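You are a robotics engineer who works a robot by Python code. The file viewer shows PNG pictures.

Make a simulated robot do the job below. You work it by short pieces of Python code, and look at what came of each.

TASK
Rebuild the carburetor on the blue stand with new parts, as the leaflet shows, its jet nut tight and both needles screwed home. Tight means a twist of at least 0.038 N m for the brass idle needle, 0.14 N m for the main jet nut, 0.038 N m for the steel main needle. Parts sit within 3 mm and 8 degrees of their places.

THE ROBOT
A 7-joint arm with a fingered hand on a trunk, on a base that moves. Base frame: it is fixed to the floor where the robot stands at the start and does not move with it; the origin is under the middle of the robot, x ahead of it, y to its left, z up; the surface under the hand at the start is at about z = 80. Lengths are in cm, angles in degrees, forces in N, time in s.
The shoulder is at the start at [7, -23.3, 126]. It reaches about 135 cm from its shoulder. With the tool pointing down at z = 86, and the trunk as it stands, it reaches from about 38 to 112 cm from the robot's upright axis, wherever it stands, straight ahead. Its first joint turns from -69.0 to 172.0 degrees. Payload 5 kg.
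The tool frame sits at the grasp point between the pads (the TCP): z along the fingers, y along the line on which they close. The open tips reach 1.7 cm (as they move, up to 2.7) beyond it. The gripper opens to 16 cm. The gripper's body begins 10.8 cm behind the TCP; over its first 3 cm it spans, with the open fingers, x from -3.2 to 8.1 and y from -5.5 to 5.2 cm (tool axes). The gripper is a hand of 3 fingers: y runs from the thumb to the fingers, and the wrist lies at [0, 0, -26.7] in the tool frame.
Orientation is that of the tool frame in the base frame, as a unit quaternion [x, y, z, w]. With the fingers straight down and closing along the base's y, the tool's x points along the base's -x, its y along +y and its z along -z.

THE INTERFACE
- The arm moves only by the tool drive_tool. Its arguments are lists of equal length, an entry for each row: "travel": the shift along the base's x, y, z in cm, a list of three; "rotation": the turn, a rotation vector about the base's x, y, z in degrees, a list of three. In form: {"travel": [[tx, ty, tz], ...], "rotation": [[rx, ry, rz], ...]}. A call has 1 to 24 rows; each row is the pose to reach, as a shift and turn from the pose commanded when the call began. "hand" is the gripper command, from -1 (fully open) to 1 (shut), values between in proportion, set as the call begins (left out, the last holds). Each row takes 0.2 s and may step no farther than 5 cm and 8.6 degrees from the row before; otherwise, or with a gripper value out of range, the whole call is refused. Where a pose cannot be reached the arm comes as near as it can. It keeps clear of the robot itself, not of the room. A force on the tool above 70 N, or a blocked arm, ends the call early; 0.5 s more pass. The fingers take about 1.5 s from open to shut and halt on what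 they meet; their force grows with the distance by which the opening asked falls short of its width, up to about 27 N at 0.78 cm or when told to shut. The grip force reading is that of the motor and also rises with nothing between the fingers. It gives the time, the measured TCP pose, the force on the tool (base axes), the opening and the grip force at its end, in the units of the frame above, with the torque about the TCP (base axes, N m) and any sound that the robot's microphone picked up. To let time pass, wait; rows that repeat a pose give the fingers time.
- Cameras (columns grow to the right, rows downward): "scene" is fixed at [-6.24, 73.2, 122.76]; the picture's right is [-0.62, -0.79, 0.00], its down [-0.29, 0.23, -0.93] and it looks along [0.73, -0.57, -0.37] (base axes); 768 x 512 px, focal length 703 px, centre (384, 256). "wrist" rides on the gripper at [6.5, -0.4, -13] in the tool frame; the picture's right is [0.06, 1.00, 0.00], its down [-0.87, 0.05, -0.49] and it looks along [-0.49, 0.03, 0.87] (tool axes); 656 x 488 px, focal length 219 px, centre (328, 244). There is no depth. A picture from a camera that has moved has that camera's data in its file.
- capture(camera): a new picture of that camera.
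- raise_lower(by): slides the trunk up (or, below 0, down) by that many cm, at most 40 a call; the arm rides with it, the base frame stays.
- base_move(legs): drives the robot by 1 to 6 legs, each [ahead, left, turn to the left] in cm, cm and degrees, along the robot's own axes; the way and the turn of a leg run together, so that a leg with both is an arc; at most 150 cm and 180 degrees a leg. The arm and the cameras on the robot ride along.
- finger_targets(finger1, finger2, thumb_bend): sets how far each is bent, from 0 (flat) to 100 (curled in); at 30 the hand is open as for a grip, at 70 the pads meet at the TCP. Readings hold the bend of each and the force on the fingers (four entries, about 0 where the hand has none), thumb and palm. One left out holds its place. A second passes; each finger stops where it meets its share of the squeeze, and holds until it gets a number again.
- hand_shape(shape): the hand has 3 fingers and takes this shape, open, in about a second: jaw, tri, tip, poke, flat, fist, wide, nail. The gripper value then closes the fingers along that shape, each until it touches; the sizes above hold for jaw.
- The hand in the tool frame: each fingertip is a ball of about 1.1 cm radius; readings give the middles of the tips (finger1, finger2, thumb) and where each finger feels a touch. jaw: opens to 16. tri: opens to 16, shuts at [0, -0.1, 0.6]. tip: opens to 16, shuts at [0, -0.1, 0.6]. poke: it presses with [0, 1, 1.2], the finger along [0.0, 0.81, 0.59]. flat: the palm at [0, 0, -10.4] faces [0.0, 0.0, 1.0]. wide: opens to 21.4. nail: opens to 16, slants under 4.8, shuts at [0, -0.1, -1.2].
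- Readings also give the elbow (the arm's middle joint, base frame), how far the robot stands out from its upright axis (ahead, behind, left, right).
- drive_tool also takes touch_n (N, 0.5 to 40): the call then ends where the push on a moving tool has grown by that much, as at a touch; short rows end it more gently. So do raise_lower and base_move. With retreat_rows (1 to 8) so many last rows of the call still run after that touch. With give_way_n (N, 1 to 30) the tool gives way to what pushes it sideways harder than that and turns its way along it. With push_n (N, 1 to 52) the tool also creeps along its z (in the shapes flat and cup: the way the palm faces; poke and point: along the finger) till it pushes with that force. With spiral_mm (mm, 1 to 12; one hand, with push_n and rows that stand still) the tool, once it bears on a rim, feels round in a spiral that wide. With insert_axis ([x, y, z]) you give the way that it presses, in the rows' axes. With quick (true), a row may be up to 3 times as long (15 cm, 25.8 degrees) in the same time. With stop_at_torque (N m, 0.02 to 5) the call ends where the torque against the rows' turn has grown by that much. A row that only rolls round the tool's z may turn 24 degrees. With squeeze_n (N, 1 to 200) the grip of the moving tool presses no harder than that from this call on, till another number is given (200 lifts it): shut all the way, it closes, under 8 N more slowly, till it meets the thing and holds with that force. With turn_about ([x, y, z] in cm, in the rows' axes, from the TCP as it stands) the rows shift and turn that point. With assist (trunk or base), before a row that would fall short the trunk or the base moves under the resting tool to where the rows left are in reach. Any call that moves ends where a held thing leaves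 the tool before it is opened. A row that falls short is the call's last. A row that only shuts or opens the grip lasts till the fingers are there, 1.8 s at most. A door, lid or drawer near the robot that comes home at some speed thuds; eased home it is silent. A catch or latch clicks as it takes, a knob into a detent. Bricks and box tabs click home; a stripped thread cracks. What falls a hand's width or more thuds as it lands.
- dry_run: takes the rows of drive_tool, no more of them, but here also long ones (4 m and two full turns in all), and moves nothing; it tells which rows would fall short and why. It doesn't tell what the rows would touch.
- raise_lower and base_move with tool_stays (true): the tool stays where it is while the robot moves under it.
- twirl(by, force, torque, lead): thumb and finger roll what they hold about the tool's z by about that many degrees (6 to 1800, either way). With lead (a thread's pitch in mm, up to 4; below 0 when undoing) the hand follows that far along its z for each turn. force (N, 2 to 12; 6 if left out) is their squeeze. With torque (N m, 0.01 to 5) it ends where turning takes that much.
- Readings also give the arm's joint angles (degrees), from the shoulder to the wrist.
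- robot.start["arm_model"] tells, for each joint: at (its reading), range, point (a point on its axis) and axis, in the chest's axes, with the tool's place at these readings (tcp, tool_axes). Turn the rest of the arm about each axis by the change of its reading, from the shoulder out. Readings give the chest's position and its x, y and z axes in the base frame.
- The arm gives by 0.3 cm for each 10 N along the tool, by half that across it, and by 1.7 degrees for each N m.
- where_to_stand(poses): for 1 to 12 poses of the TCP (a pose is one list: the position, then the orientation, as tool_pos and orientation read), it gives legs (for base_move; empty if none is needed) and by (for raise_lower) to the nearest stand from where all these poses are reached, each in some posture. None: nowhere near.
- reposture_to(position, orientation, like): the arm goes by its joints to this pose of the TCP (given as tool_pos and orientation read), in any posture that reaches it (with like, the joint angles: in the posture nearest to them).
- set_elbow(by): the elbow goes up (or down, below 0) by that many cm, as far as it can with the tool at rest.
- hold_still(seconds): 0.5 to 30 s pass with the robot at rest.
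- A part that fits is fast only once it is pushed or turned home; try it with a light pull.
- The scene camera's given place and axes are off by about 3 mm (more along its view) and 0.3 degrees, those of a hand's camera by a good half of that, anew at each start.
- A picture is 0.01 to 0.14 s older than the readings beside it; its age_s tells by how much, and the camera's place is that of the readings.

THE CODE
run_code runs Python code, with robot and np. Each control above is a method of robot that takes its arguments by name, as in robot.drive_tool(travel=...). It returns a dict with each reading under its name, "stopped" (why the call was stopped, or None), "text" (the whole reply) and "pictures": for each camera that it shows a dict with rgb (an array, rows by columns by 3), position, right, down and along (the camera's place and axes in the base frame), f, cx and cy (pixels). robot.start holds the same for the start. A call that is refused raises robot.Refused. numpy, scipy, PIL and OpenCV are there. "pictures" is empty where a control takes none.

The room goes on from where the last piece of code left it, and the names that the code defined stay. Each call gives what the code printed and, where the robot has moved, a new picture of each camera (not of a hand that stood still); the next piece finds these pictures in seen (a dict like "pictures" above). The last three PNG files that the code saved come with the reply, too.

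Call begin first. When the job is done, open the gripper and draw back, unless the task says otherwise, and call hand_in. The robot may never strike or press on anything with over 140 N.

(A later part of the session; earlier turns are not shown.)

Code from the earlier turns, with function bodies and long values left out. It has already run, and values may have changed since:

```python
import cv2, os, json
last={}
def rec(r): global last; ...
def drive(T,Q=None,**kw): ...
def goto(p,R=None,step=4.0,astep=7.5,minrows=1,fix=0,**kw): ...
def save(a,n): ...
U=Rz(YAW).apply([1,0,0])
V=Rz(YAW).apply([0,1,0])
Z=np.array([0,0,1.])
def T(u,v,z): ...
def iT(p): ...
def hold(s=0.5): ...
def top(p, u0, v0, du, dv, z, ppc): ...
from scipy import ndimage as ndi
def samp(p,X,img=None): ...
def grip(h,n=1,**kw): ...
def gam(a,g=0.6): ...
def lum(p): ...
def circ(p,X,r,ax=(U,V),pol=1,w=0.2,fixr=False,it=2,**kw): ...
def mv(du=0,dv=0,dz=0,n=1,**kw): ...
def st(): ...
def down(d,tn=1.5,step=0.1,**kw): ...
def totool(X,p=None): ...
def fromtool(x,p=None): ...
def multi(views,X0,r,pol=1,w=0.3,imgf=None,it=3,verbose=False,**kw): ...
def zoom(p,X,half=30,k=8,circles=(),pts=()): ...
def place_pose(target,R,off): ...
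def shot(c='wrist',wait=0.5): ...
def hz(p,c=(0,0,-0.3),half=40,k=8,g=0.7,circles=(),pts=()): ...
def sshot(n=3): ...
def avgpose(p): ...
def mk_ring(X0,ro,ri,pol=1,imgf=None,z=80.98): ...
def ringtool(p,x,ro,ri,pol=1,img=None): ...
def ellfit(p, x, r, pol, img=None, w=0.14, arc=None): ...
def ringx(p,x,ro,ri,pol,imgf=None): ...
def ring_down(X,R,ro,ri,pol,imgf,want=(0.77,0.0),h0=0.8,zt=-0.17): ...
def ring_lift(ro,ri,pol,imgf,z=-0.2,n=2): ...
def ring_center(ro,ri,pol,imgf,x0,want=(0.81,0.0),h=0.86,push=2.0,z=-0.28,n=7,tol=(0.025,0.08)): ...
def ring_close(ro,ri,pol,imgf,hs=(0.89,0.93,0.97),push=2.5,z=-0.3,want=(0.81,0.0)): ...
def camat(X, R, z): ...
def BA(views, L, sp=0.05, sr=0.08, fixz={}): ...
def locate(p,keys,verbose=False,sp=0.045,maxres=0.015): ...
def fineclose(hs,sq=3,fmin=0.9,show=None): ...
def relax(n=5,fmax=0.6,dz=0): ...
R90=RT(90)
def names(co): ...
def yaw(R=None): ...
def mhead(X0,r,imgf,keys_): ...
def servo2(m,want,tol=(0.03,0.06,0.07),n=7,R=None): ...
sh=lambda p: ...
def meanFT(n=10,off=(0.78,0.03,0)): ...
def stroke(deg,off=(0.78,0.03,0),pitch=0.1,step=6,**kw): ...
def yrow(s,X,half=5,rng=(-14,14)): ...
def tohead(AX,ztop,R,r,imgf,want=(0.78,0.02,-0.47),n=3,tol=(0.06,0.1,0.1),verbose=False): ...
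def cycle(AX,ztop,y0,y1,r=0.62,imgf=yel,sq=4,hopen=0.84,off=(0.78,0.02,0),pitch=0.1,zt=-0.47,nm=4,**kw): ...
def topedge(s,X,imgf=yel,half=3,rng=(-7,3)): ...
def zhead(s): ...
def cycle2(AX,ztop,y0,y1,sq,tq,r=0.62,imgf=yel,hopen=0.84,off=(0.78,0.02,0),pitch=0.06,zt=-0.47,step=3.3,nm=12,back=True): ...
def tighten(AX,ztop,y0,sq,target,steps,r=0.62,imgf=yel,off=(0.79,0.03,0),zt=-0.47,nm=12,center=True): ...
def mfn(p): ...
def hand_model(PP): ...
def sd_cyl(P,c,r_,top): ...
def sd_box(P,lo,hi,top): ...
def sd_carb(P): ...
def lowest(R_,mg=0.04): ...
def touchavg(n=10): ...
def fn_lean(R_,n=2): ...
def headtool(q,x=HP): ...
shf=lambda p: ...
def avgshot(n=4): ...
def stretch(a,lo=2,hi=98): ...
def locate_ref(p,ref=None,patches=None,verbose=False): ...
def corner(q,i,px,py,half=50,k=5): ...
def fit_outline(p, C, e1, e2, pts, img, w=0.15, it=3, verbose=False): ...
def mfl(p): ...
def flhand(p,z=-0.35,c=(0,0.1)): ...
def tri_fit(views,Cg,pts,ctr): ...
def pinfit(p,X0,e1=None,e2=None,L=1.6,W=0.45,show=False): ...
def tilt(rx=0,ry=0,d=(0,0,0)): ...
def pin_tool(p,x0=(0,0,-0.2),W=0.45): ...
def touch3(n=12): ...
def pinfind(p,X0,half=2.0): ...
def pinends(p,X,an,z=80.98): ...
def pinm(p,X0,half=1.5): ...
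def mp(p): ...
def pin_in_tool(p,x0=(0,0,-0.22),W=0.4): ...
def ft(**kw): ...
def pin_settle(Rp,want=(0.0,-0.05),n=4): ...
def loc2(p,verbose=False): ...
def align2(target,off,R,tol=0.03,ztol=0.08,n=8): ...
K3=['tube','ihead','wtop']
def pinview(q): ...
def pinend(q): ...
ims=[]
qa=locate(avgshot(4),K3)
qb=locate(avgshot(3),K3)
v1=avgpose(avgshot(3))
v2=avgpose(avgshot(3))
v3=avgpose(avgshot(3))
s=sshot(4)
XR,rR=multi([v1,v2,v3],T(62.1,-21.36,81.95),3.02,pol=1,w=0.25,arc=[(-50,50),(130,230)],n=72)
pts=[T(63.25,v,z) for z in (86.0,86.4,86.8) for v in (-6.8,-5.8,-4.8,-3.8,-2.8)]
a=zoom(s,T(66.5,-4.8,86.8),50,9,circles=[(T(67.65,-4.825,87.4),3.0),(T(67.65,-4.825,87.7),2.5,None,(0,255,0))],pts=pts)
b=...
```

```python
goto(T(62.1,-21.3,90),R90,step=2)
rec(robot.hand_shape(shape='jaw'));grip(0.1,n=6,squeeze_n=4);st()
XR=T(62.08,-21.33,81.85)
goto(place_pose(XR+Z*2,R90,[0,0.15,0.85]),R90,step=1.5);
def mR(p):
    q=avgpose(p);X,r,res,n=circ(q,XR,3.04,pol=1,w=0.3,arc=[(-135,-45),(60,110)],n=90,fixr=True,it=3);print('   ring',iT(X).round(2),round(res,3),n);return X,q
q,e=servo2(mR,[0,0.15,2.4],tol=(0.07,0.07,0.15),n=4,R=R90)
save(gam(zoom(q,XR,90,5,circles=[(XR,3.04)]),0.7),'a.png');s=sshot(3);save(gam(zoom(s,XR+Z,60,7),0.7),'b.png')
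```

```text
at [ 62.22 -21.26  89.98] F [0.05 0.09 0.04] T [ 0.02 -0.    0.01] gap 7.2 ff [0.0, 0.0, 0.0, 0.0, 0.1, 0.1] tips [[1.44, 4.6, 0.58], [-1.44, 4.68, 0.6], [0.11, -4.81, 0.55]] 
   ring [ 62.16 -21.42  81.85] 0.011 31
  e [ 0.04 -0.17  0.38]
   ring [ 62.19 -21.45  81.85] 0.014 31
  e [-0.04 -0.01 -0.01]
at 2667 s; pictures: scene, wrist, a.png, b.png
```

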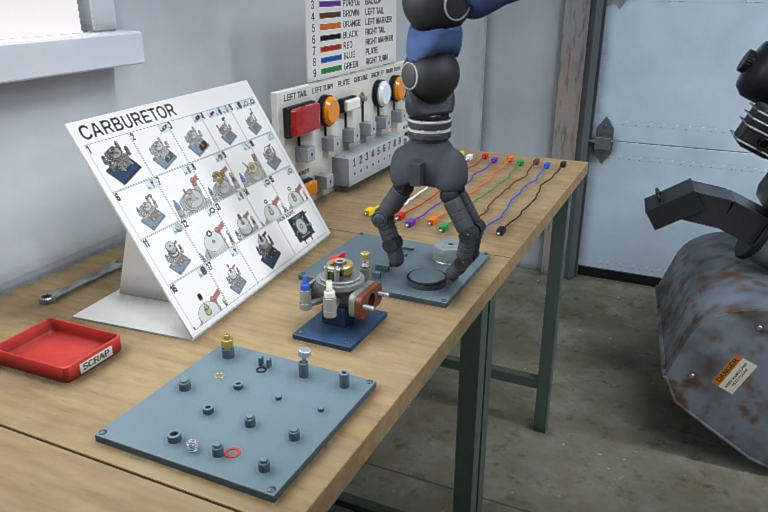

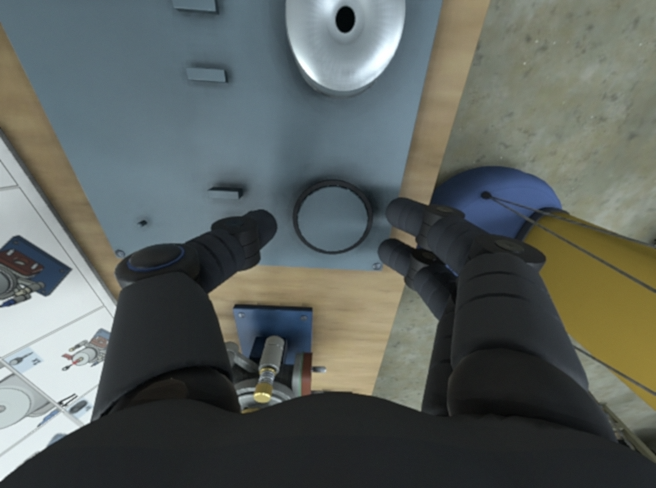

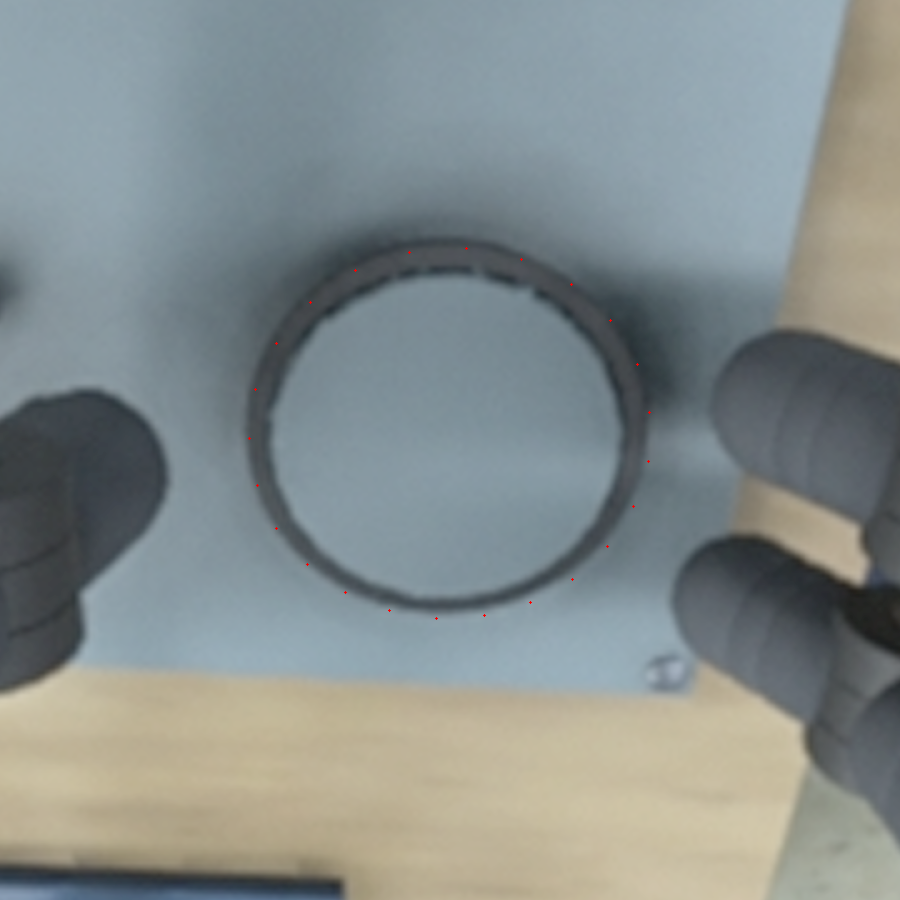

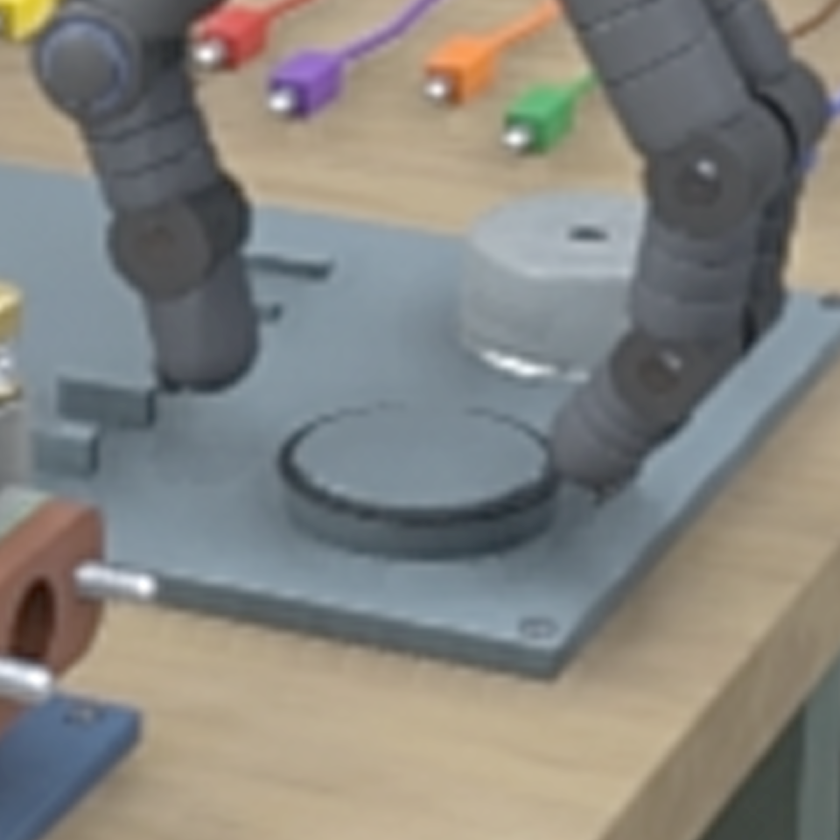

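```python
def mR(p,X0=None,arc=[(-15,195)]):
    q=avgpose(p);X,r,res,n=circ(q,XR if X0 is None else X0,3.04,pol=1,w=0.3,arc=arc,n=90,fixr=True,it=3);print('   ring',iT(X).round(2),round(res,3),n);return X,q
grip(0.17,n=3)
q,e=servo2(mR,[0,0.15,1.3],tol=(0.06,0.06,0.15),n=5,R=R90)
r=down(0.8,tn=1.3,step=0.06);hold(0.5);st()
mv(dz=0.08);X,q=mR(shot());print(totool(X,q));st()
save(gam(zoom(q,XR,90,5,circles=[(X,3.04)]),0.7),'a.png');s=sshot(3);save(gam(zoom(s,XR+Z,60,7),0.7),'b.png')
```

```text
ring [ 62.15 -21.44  81.85] 0.0 51
  e [-0.06  0.03  1.09]
   ring [ 62.16 -21.26  81.85] 0.014 52
  e [-0.05  0.01  0.16]
   ring [ 62.11 -21.26  81.85] 0.014 52
  e [ 0.05  0.03 -0.01]
at [ 62.37 -21.38  82.73] F [ 0.09 -0.11  1.17] T [0.   0.04 0.01] gap 6.65 ff [0.8, 0.0, 0.1, 0.0, 0.0, 0.0] tips [[1.47, 4.4, 0.61], [-1.51, 4.37, 0.65], [0.02, -4.54, 0.59]] {'touch': [[1.65, 4.43, 1.89], None, None]}
   ring [ 62.21 -21.38  81.85] 0.002 50
[0.05 0.2  0.95]
at [ 62.43 -21.38  82.77] F [-0.03  0.04 -0.05] T [ 0.02 -0.   -0.02] gap 6.65 ff [0.0, 0.1, 0.1, 0.0, 0.0, 0.0] tips [[1.47, 4.4, 0.61], [-1.51, 4.37, 0.65], [0.02, -4.54, 0.59]]
at 2675 s; pictures: scene, wrist, a.png, b.png
```

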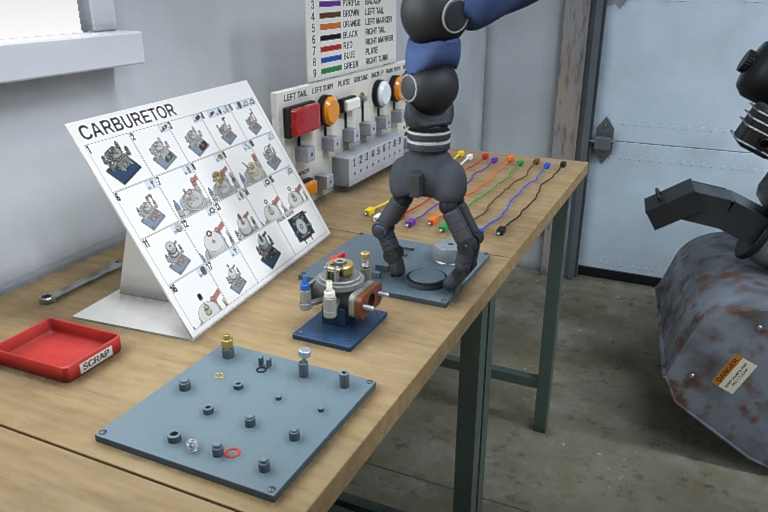

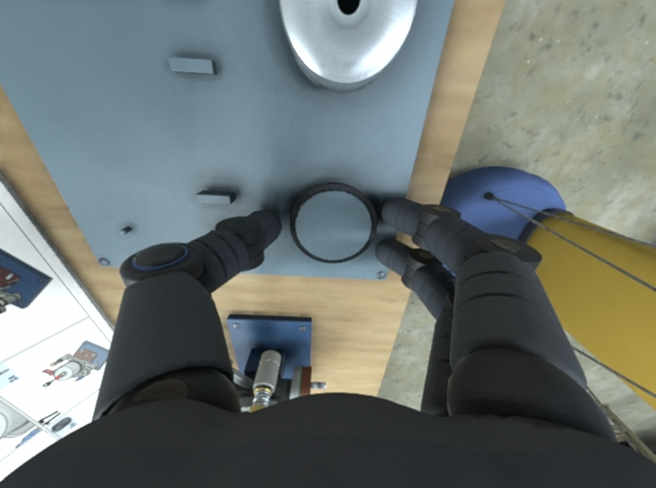

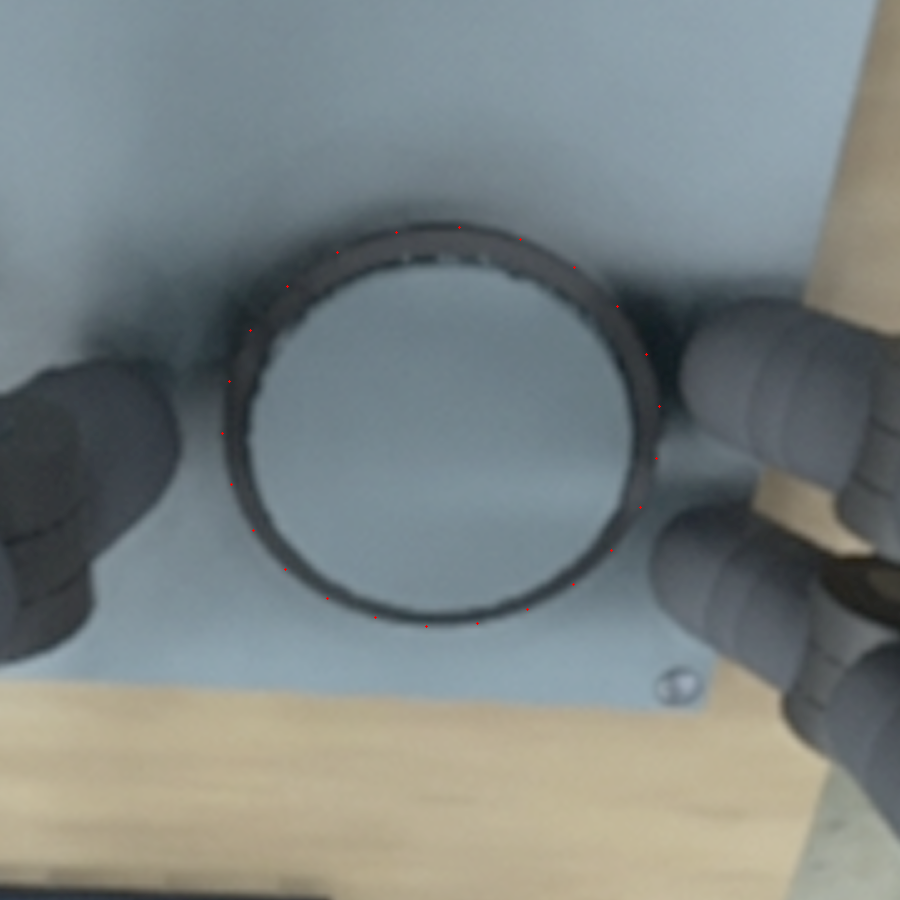

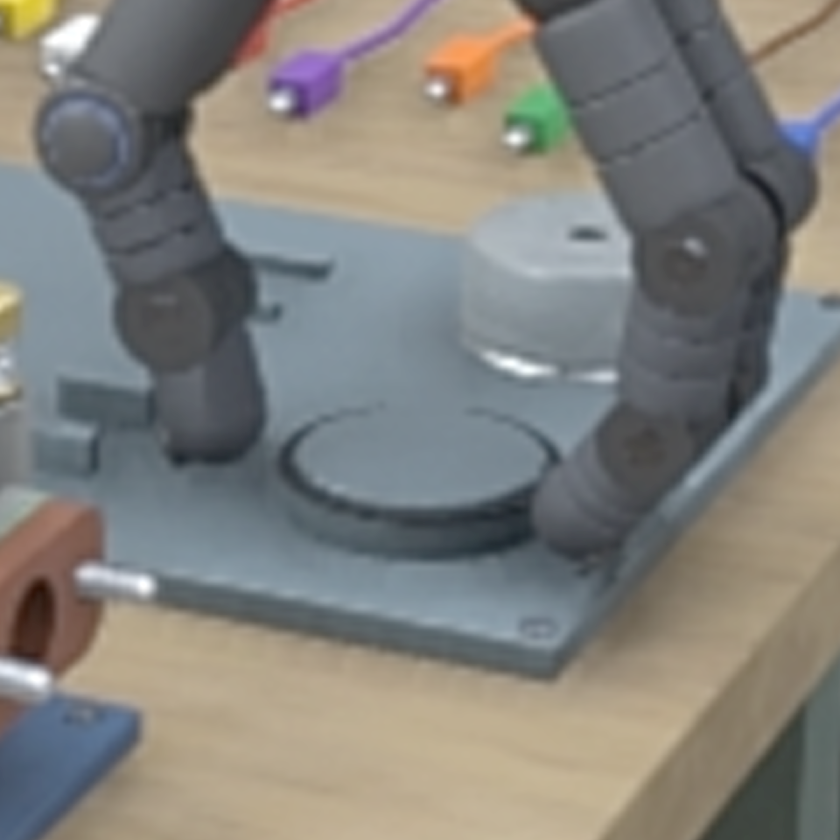

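```python
grip(1.0,n=4,squeeze_n=4);hold(1.5);st();A=touch3(5)
relax(3,0.7)
def ring_tool(p,z=0.92):
    M=p['tool'][1].as_matrix()
    X,rr,res,n=circ(p,fromtool((0,0.15,z),p),3.04,(M[:,0],M[:,1]),pol=1,w=0.3,it=3,n=90,arc=[(-40,40),(140,220)],fixr=True)
    return totool(X,p).round(3),round(res,3),n
r=drive([Z*0.06*(i+1) for i in range(12)]);print(r['stopped']);p=shot();st();print(ring_tool(p))
hold(3);A=touch3(8);p=avgshot(2);print(ring_tool(p))
save(hz(p,(0,0,0.9),75,6,circles=[((0,0.15,0.92),3.04)]),'a.png');s=sshot(3);save(gam(zoom(s,XR+Z,60,7),0.7),'b.png')
```

```text
at [ 62.39 -21.21  82.83] F [-0.02 -0.25  0.99] T [ 0.    0.   -0.04] gap 5.18 ff [2.4, 1.8, 0.0, 0.0, 4.1, 0.1] tips [[1.59, 3.62, 0.62], [-1.5, 3.68, 0.59], [0.04, -3.79, 0.51]] {'touch': [[1.22, 2.84, 0.9], [-1.27, 3.01, 0.97], [0.0, -2.73, 0.84]]}
5 [[1.182, 2.934, 0.918], [-1.234, 2.88, 0.91], [-0.022, -2.784, 0.91]] [2.5, 1.9, 0.1, 0.0, 4.2, 0.0]
   relax [0.01 0.09 0.7 ] [2.5, 1.9, 0.1, 0.0, 4.1, 0.0]
stopped in row 12: the held thing left the tool; the commanded pose is now the measured one
at [ 62.24 -21.27  83.75] F [-2.71 -0.14  3.38] T [ 0.02  0.15 -0.02] gap 3.7 ff [2.8, 2.4, 0.0, 0.0, 0.0, 0.1] tips [[1.53, 2.98, 0.61], [-1.49, 3.02, 0.64], [0.04, -2.76, 0.45]] {'touch': [[1.28, 2.78, 1.56], [-1.36, 2.72, 1.46], None]}
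(array([0.17, 0.56, 0.92]), np.float64(0.092), 31)
no touch [2.7, 2.4, 0.1, 0.0, 0.0, 0.1]
(array([0.09, 0.41, 0.92]), np.float64(0.057), 30)
at 2694 s; pictures: scene, wrist, a.png, b.png
```

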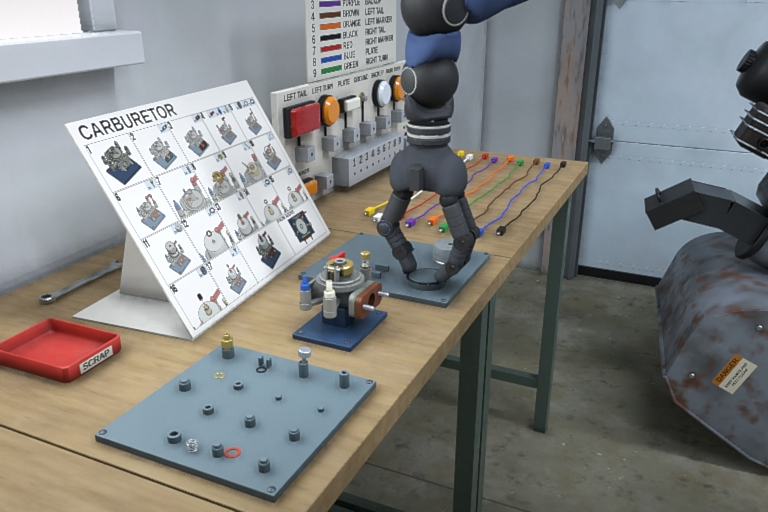

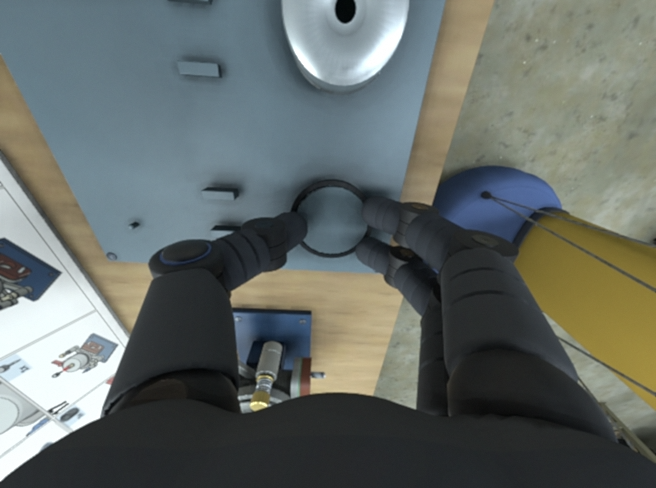

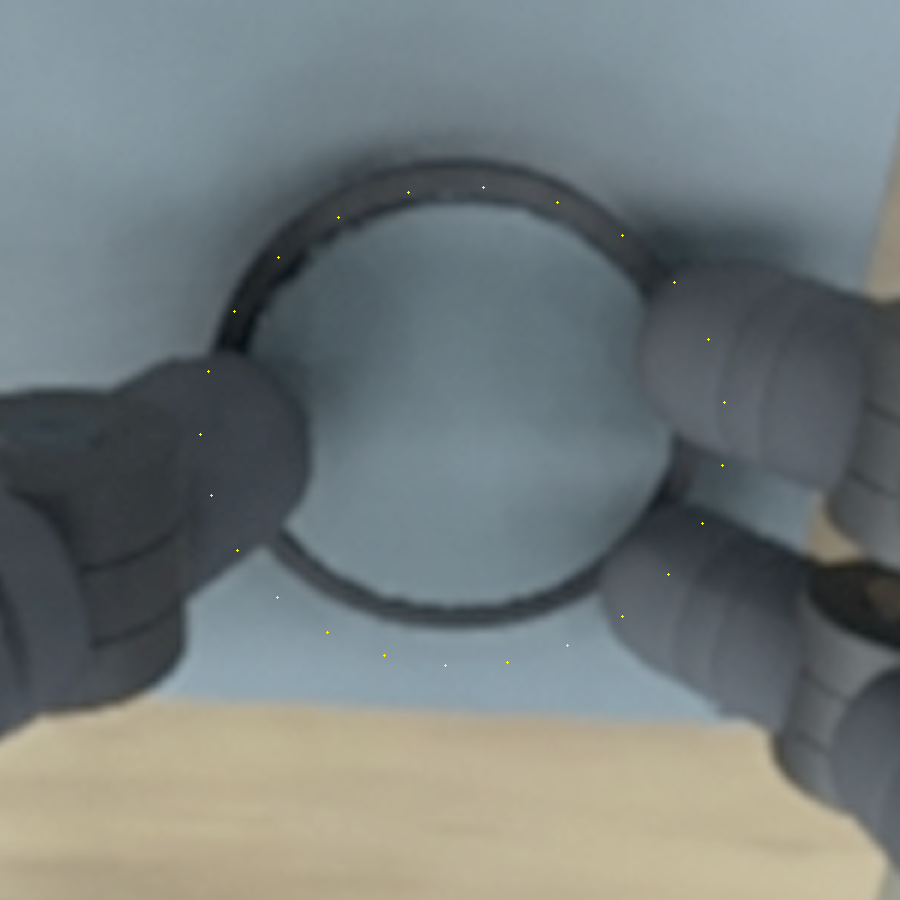

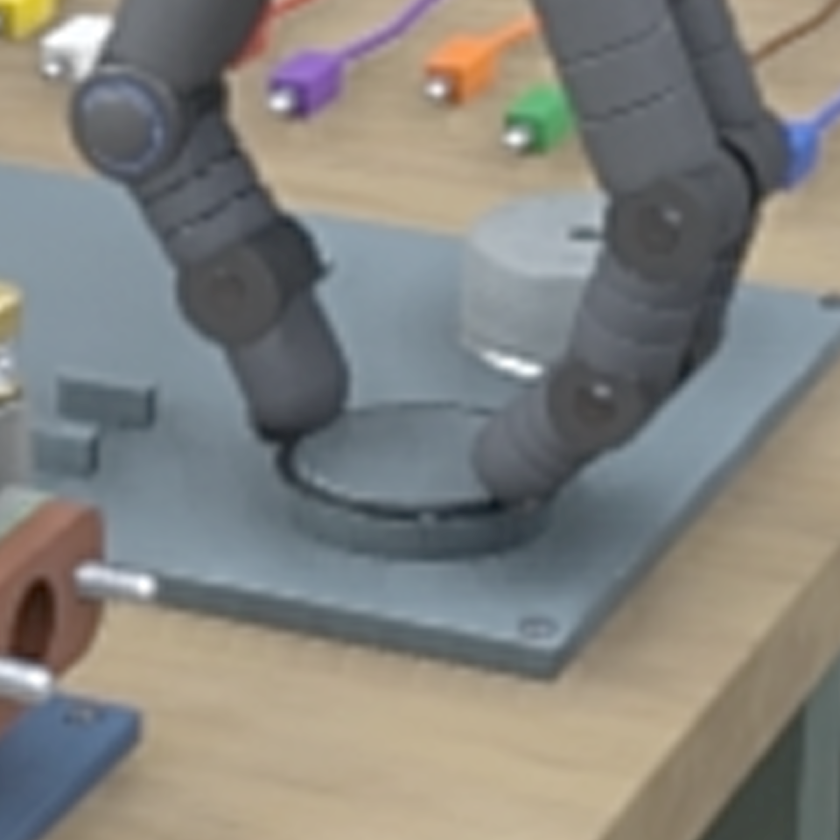

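```python
grip(0.1,n=4);mv(dz=3,n=3);p=avgpose(avgshot(3));s=sshot(3)
save(np.hstack([gam(zoom(p,XR,60,6),0.7),gam(zoom(s,XR,36,10),0.7)]),'a.png')
goto(T(62.2,-21.3,90),R90,step=2)
rec(robot.hand_shape(shape='nail'))
ims=[]
for h in [0.1,0.2,0.26,0.32,0.38,0.44]:
    grip(h,n=5,squeeze_n=4);hold(0.5);print(h,last['finger_gap'],last['fingertips'])
    if h in (0.2,0.26,0.32,0.38):
        s=sshot(2);ims.append(gam(zoom(s,fromtool((0,0,-1),s),60,4)[120:400],0.7))
save(np.vstack([np.hstack(ims[:2]),np.hstack(ims[2:])]),'b.png')
```

```text
0.1 7.22 [[1.48, 4.61, 0.57], [-1.43, 4.61, 0.57], [0.0, -4.82, 0.51]]
0.2 6.97 [[1.49, 4.35, 0.48], [-1.51, 4.33, 0.51], [-0.01, -4.21, 0.34]]
0.26 5.93 [[1.46, 4.01, -0.37], [-1.55, 3.97, -0.32], [0.03, -4.08, -0.5]]
0.32 5.47 [[1.49, 3.83, -0.74], [-1.51, 3.79, -0.69], [0.06, -3.97, -0.78]]
0.38 5.0 [[1.45, 3.46, -1.0], [-1.51, 3.56, -0.99], [0.03, -3.71, -1.12]]
0.44 4.26 [[1.44, 3.31, -1.14], [-1.45, 3.32, -1.12], [0.0, -3.44, -1.36]]
at 2722 s; pictures: scene, wrist, a.png, b.png
```

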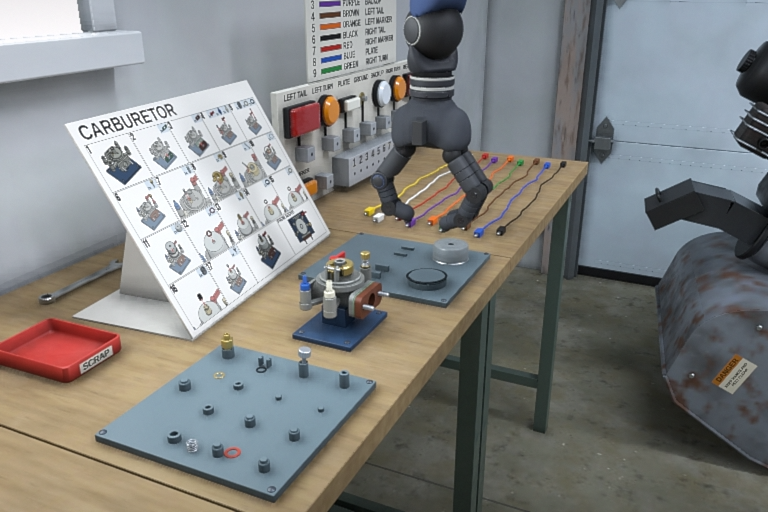

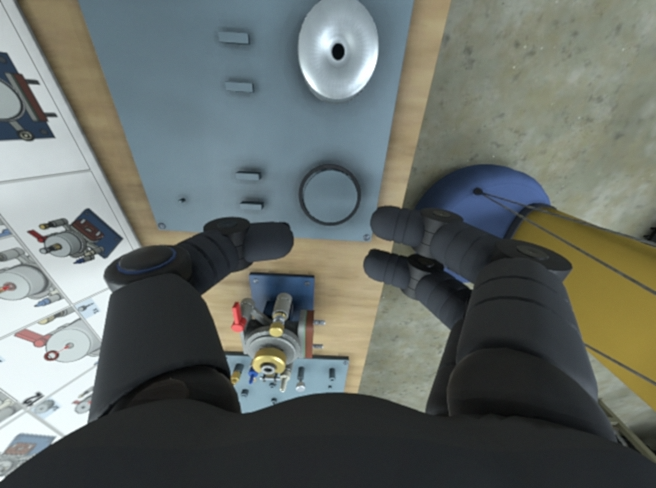

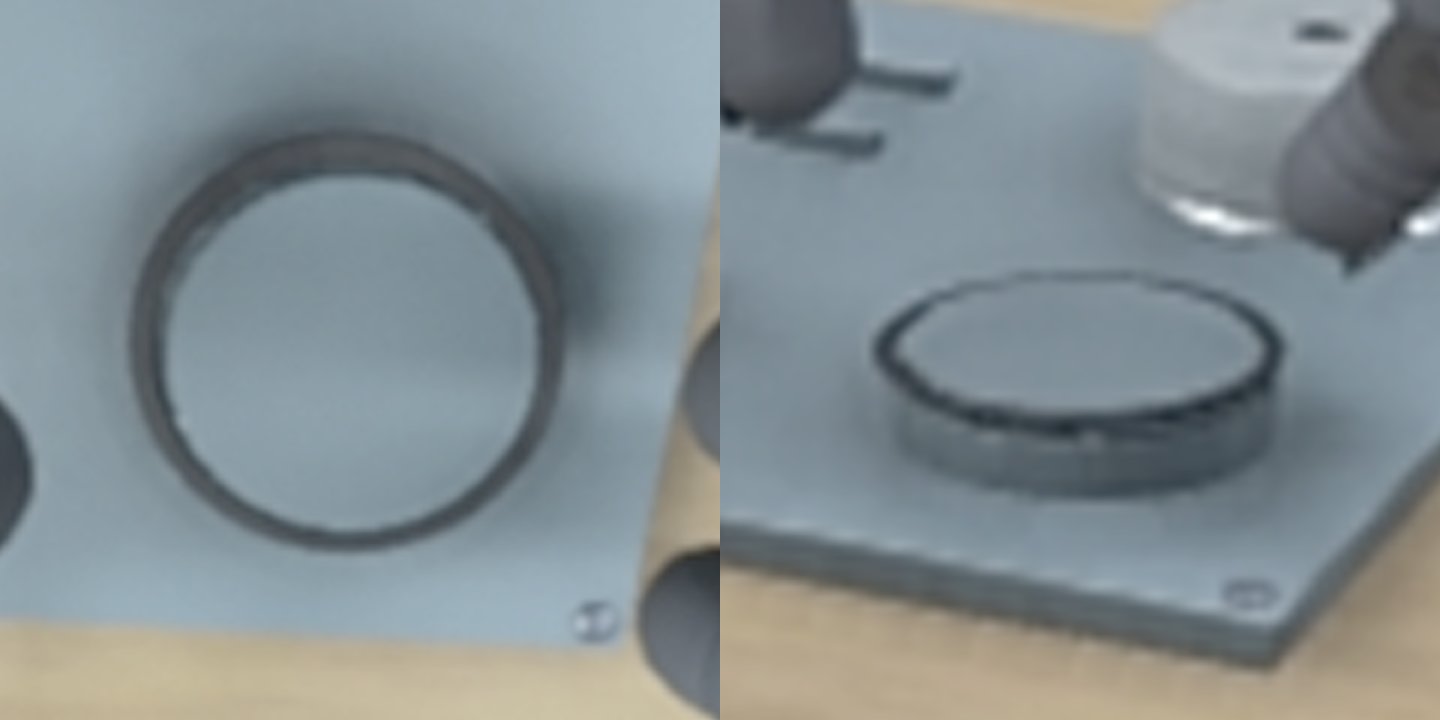

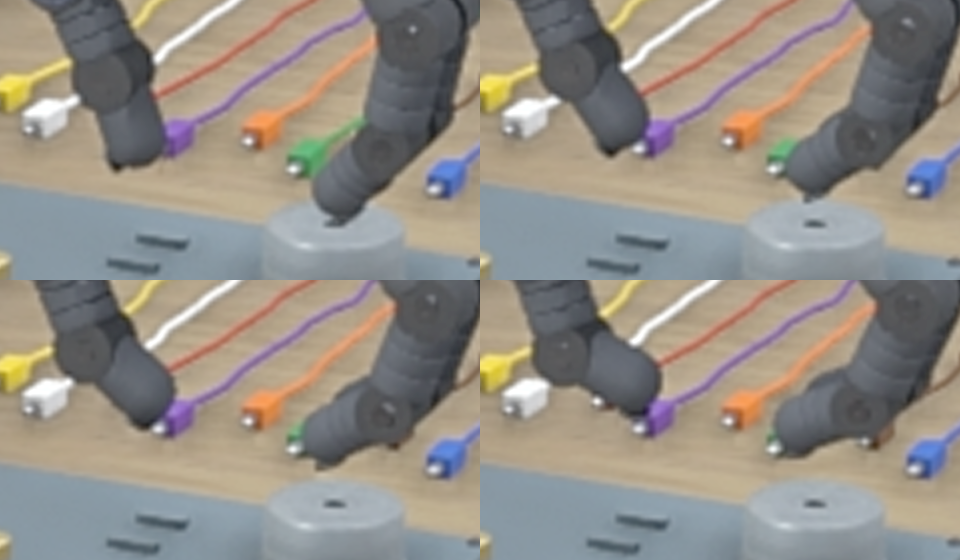

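```python
grip(0.33,n=4)
goto(T(62.2,-16.5,85.5),R90,step=2);v1=avgpose(avgshot(4))
goto(T(62.2,-21.3,84),R90,step=2);v2=avgpose(avgshot(4))
for p in (v1,v2):
    print([ (iT(c[0]).round(2),round(c[1],3),round(c[2],3)) for c in (circ(p,XR,3.04,pol=1,w=0.25,n=90,arc=[(-15,195)],it=3),circ(p,XR+Z*0.17,2.62,pol=-1,w=0.2,n=72,it=3))])
s=sshot(5)
save(np.hstack([gam(top(v1,62.1,-21.36,8,8,81.95,90),0.7),gam(zoom(s,XR,30,12,circles=[(XR,3.04)]),0.7)]),'a.png')
```

```text
[(array([ 62.28, -21.44,  81.85]), np.float64(3.062), np.float64(0.009)), (array([ 62.22, -21.4 ,  82.02]), np.float64(2.591), np.float64(0.011))]
[(array([ 62.17, -21.35,  81.85]), np.float64(3.08), np.float64(0.011)), (array([ 62.14, -21.36,  82.02]), np.float64(2.596), np.float64(0.009))]
at 2727 s; pictures: scene, wrist, a.png
```

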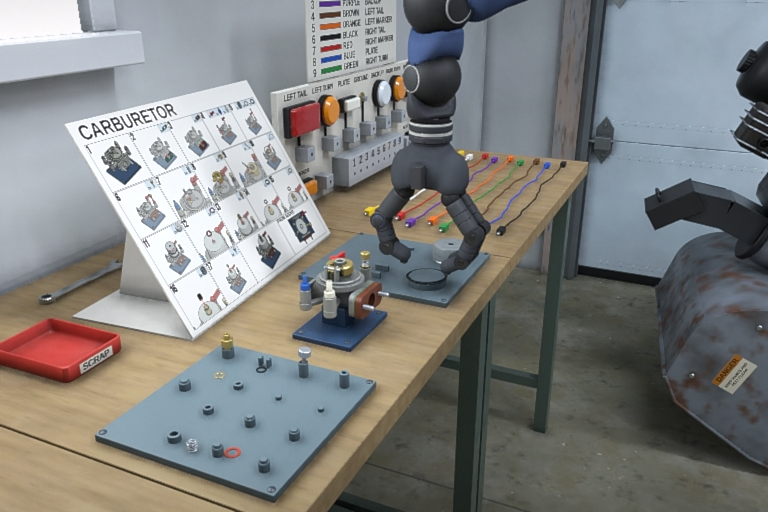

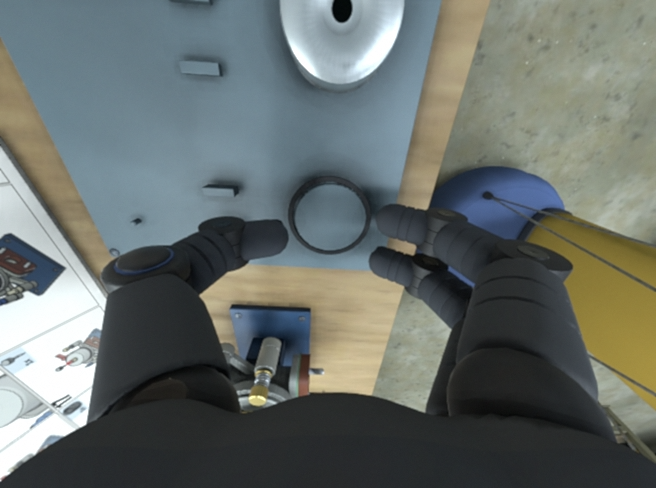

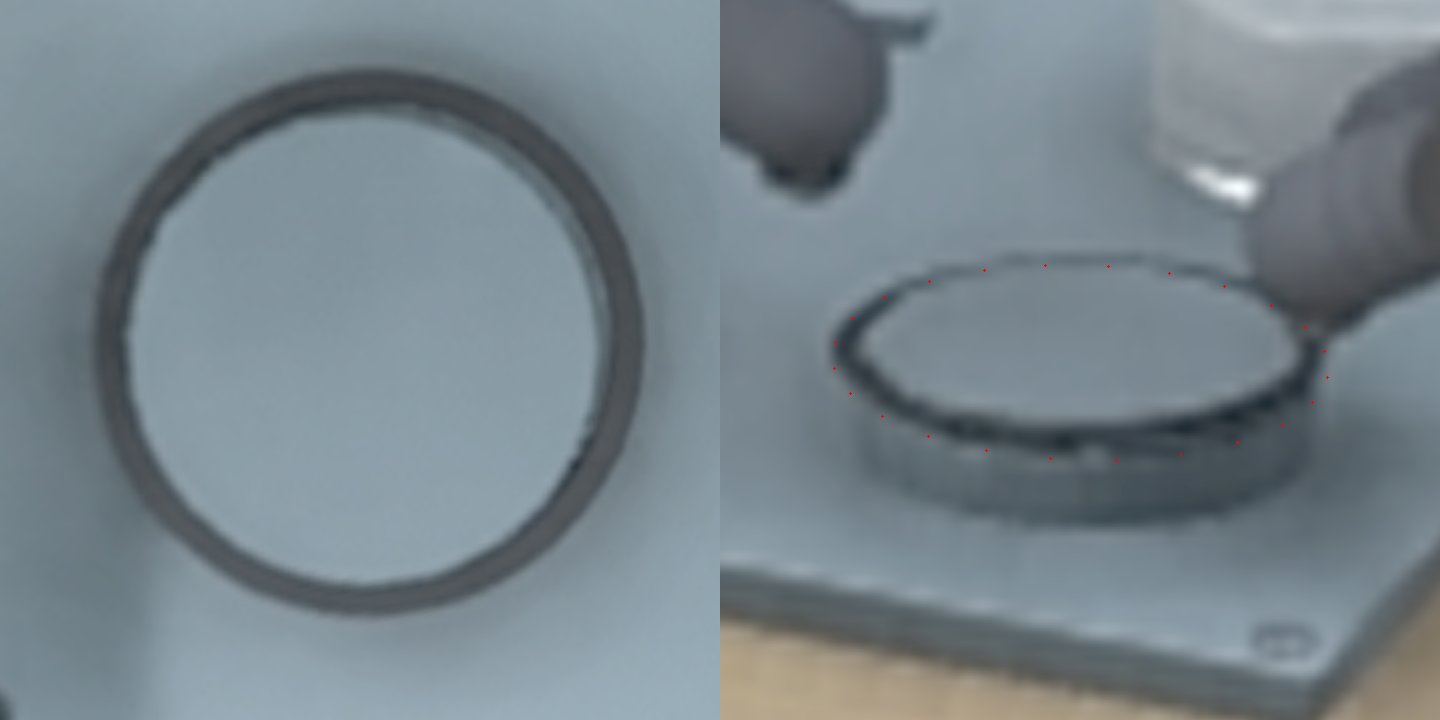

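```python
XR=T(62.18,-21.38,81.88)
q,e=servo2(mR,[0,0.0,1.0],tol=(0.07,0.07,0.15),n=4,R=R90)
q,e=servo2(lambda p:mR(p,arc=[(35,145)]),[0,0.0,-0.13],tol=(0.07,0.08,0.05),n=6,R=R90);st()
ims=[hz(q,(0,0,0),75,4,circles=[((0,0,-0.13),3.04)])];s=sshot(3);sm=[gam(zoom(s,XR,50,6),0.7)]
grip(0.375,n=3,squeeze_n=3);p=shot();st();ims.append(hz(p,(0,0,0),75,4));s=sshot(3);sm.append(gam(zoom(s,XR,50,6),0.7))
save(np.hstack(ims),'a.png');save(np.hstack(sm),'b.png')
```

```text
ring [ 62.17 -21.32  81.88] 0.013 51
  e [ 0.13 -0.06  1.05]
   ring [ 62.23 -21.27  81.88] 0.012 52
  e [ 0.01  0.05 -0.  ]
   ring [ 62.21 -21.28  81.88] 0.001 27
  e [0.01 0.06 1.13]
   ring [ 62.15 -21.32  81.88] 0.001 27
  e [0.04 0.04 0.06]
   ring [ 62.15 -21.31  81.88] 0.0 27
  e [0.04 0.04 0.06]
   ring [ 62.14 -21.31  81.88] 0.002 27
  e [-0.    0.01  0.02]
at [ 62.24 -21.26  81.78] F [ 0.41  0.01 -0.07] T [-0.    0.01 -0.03] gap 5.36 ff [0.0, 0.0, 0.0, 0.0, 0.5, 0.1] tips [[1.47, 3.71, -0.77], [-1.5, 3.76, -0.73], [0.01, -3.91, -0.95]] {'touch': [None, None, [-0.02, -2.98, -0.21]]}
at [ 62.27 -21.26  81.79] F [ 0.87 -0.5   1.12] T [-0.01 -0.    0.02] gap 5.38 ff [0.2, 0.0, 0.1, 0.0, 1.7, 0.0] tips [[1.57, 3.66, -0.71], [-1.56, 3.57, -0.88], [0.01, -3.83, -0.88]] {'touch': [None, None, [0.0, -3.01, -0.26]]}
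at 2736 s; pictures: scene, wrist, a.png, b.png
```

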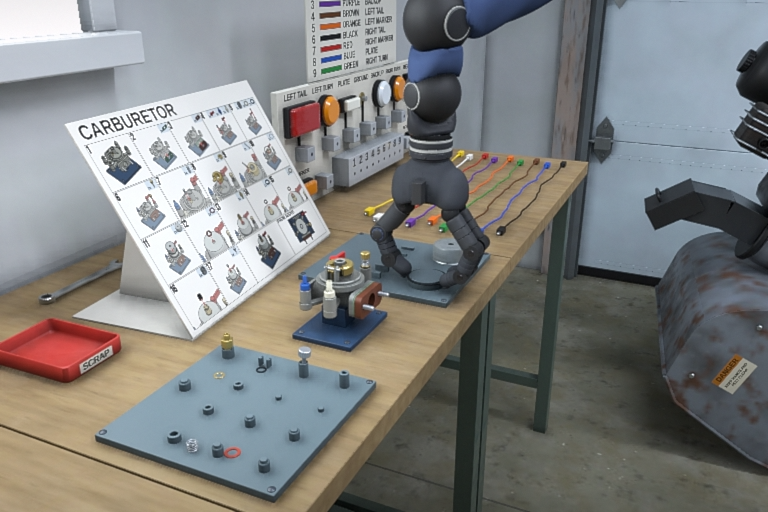

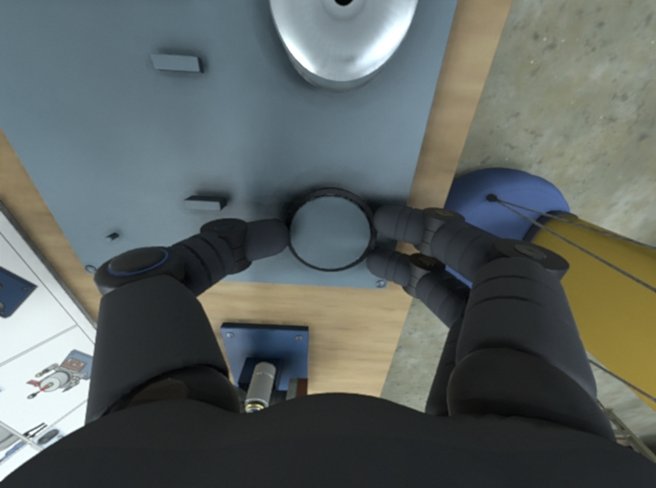

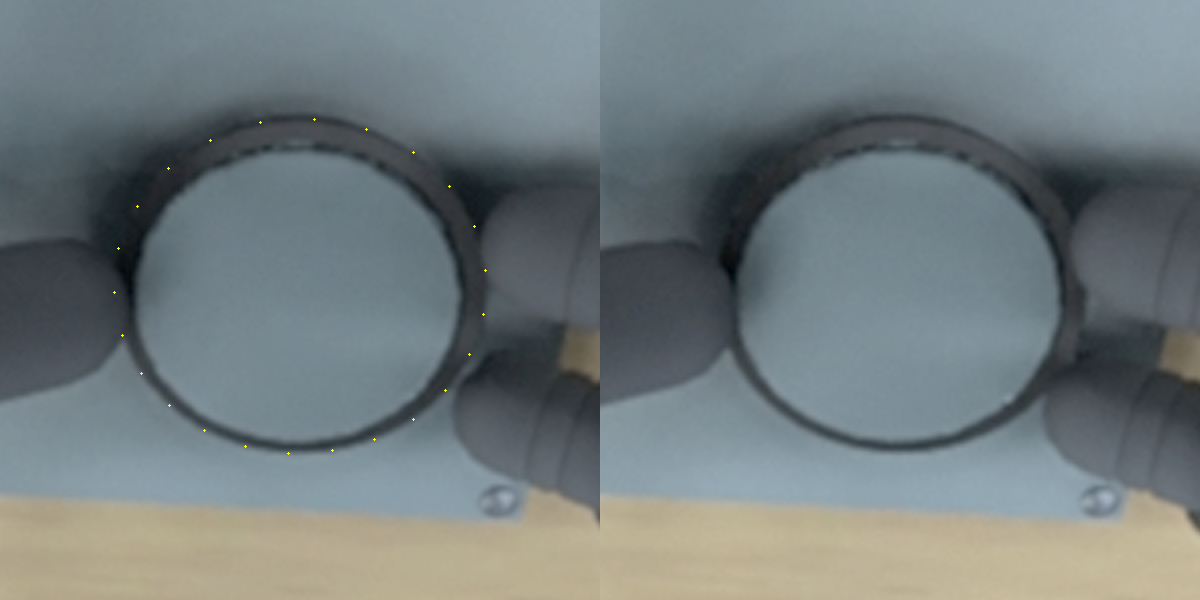

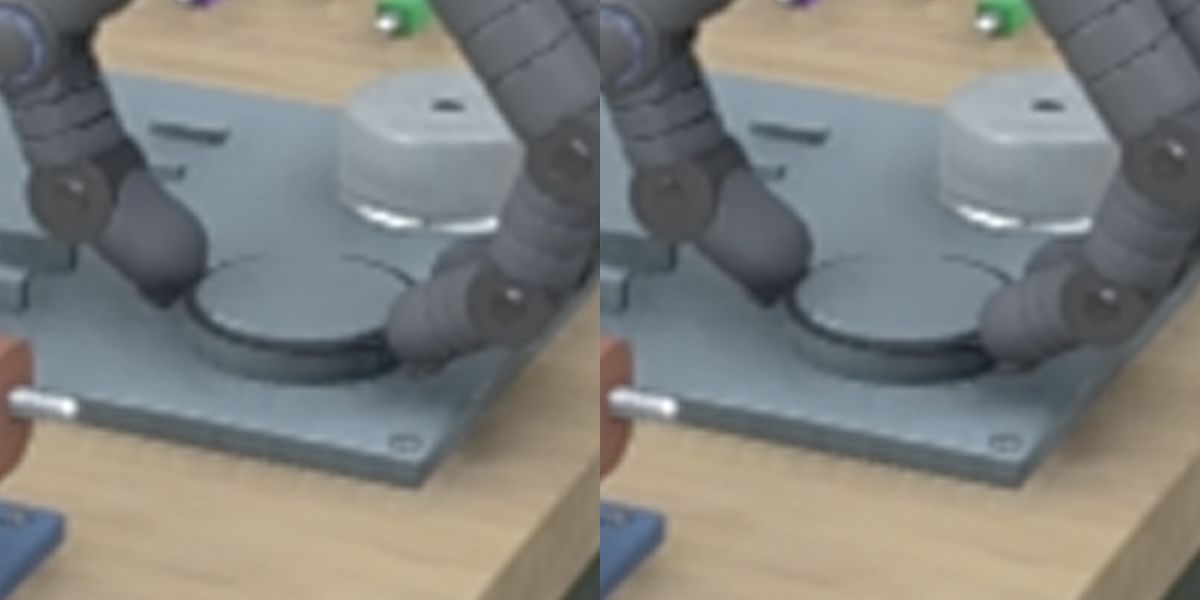

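```python
mv(dz=0.12);hold(0.5);st()
grip(1.0,n=4,squeeze_n=4);hold(2);st();A=touch3(5)
p=shot();s=sshot(3)
save(np.hstack([hz(p,(0,0,0),75,4),gam(zoom(s,XR,50,6),0.7)]),'a.png')
```

```text
at [ 62.26 -21.26  81.79] F [1.49 0.23 0.59] T [ 0.   -0.04  0.01] gap 5.38 ff [0.2, 0.1, 0.0, 0.1, 1.6, 0.0] tips [[1.57, 3.66, -0.71], [-1.56, 3.57, -0.88], [0.01, -3.83, -0.88]] {'touch': [None, None, [0.04, -2.97, -0.15]]}
at [ 62.26 -21.26  81.79] F [1.05 0.08 0.84] T [ 0.   -0.04 -0.03] gap 5.22 ff [0.3, 0.2, 0.0, 0.0, 1.6, 0.1] tips [[1.53, 3.49, -0.8], [-1.44, 3.54, -0.83], [0.0, -3.77, -0.98]] {'touch': [None, None, [0.01, -3.04, -0.23]]}
no touch [0.3, 0.1, 0.0, 0.0, 1.8, 0.1]
at 2743 s; pictures: scene, wrist, a.png
```

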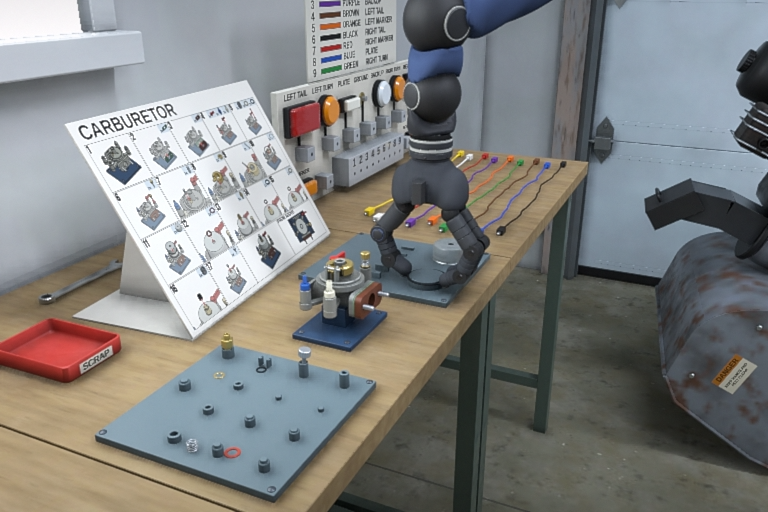

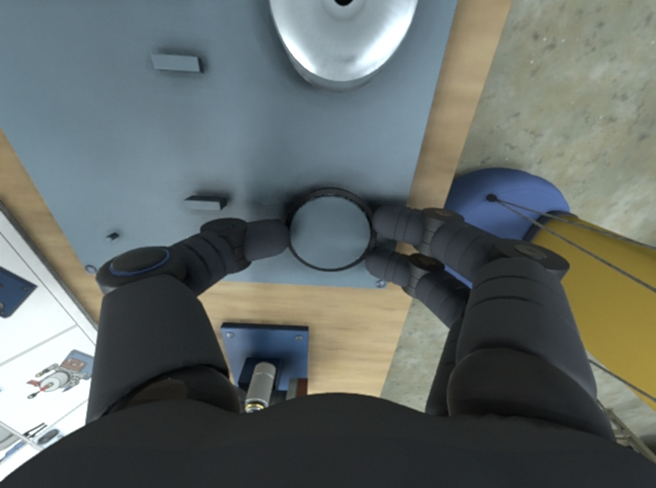

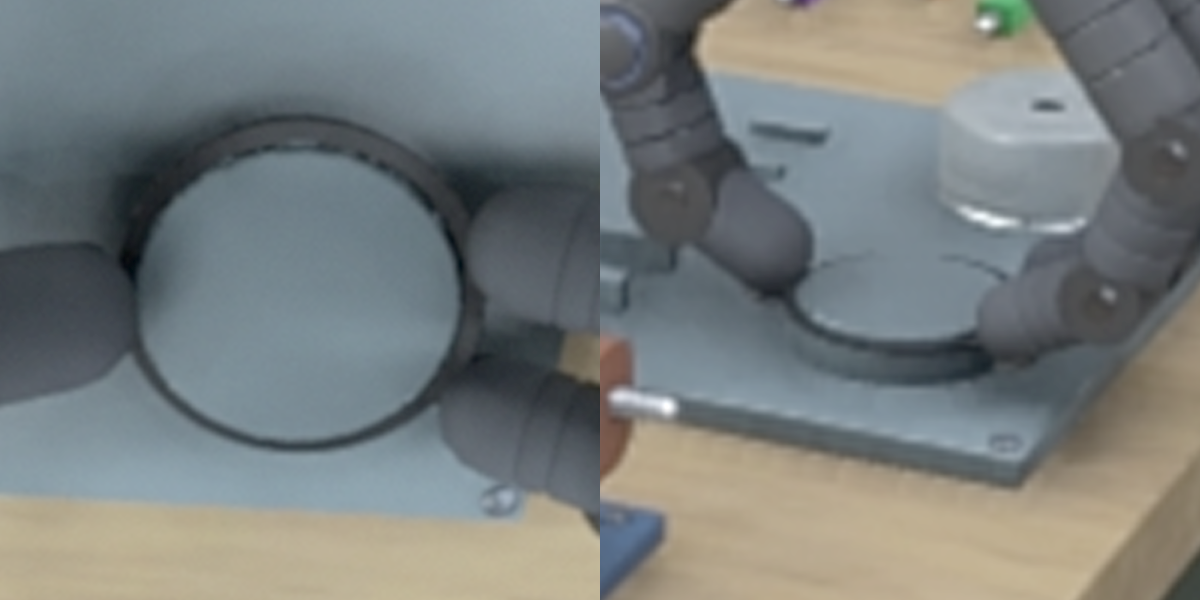

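```python
for k in range(3):
    r=mv(du=0.02,dz=0.09);hold(1.2);st()
    if last['finger_gap']<4.9: break
p=shot();s=sshot(3)
save(np.hstack([hz(p,(0,0,0),75,4),gam(zoom(s,XR,50,6),0.7)]),'a.png')
```

```text
at [ 62.06 -21.37  81.95] F [ 1.3  -0.    0.38] T [ 0.02 -0.    0.02] gap 4.65 ff [1.8, 1.6, 0.1, 0.1, 6.8, 0.1] tips [[1.53, 3.26, -1.13], [-1.45, 3.31, -1.08], [0.01, -3.63, -1.15]] {'touch': [[1.07, 2.84, -0.22], [-1.07, 2.84, -0.11], [-0.03, -2.93, -0.05]]}
at 2746 s; pictures: scene, wrist, a.png
```

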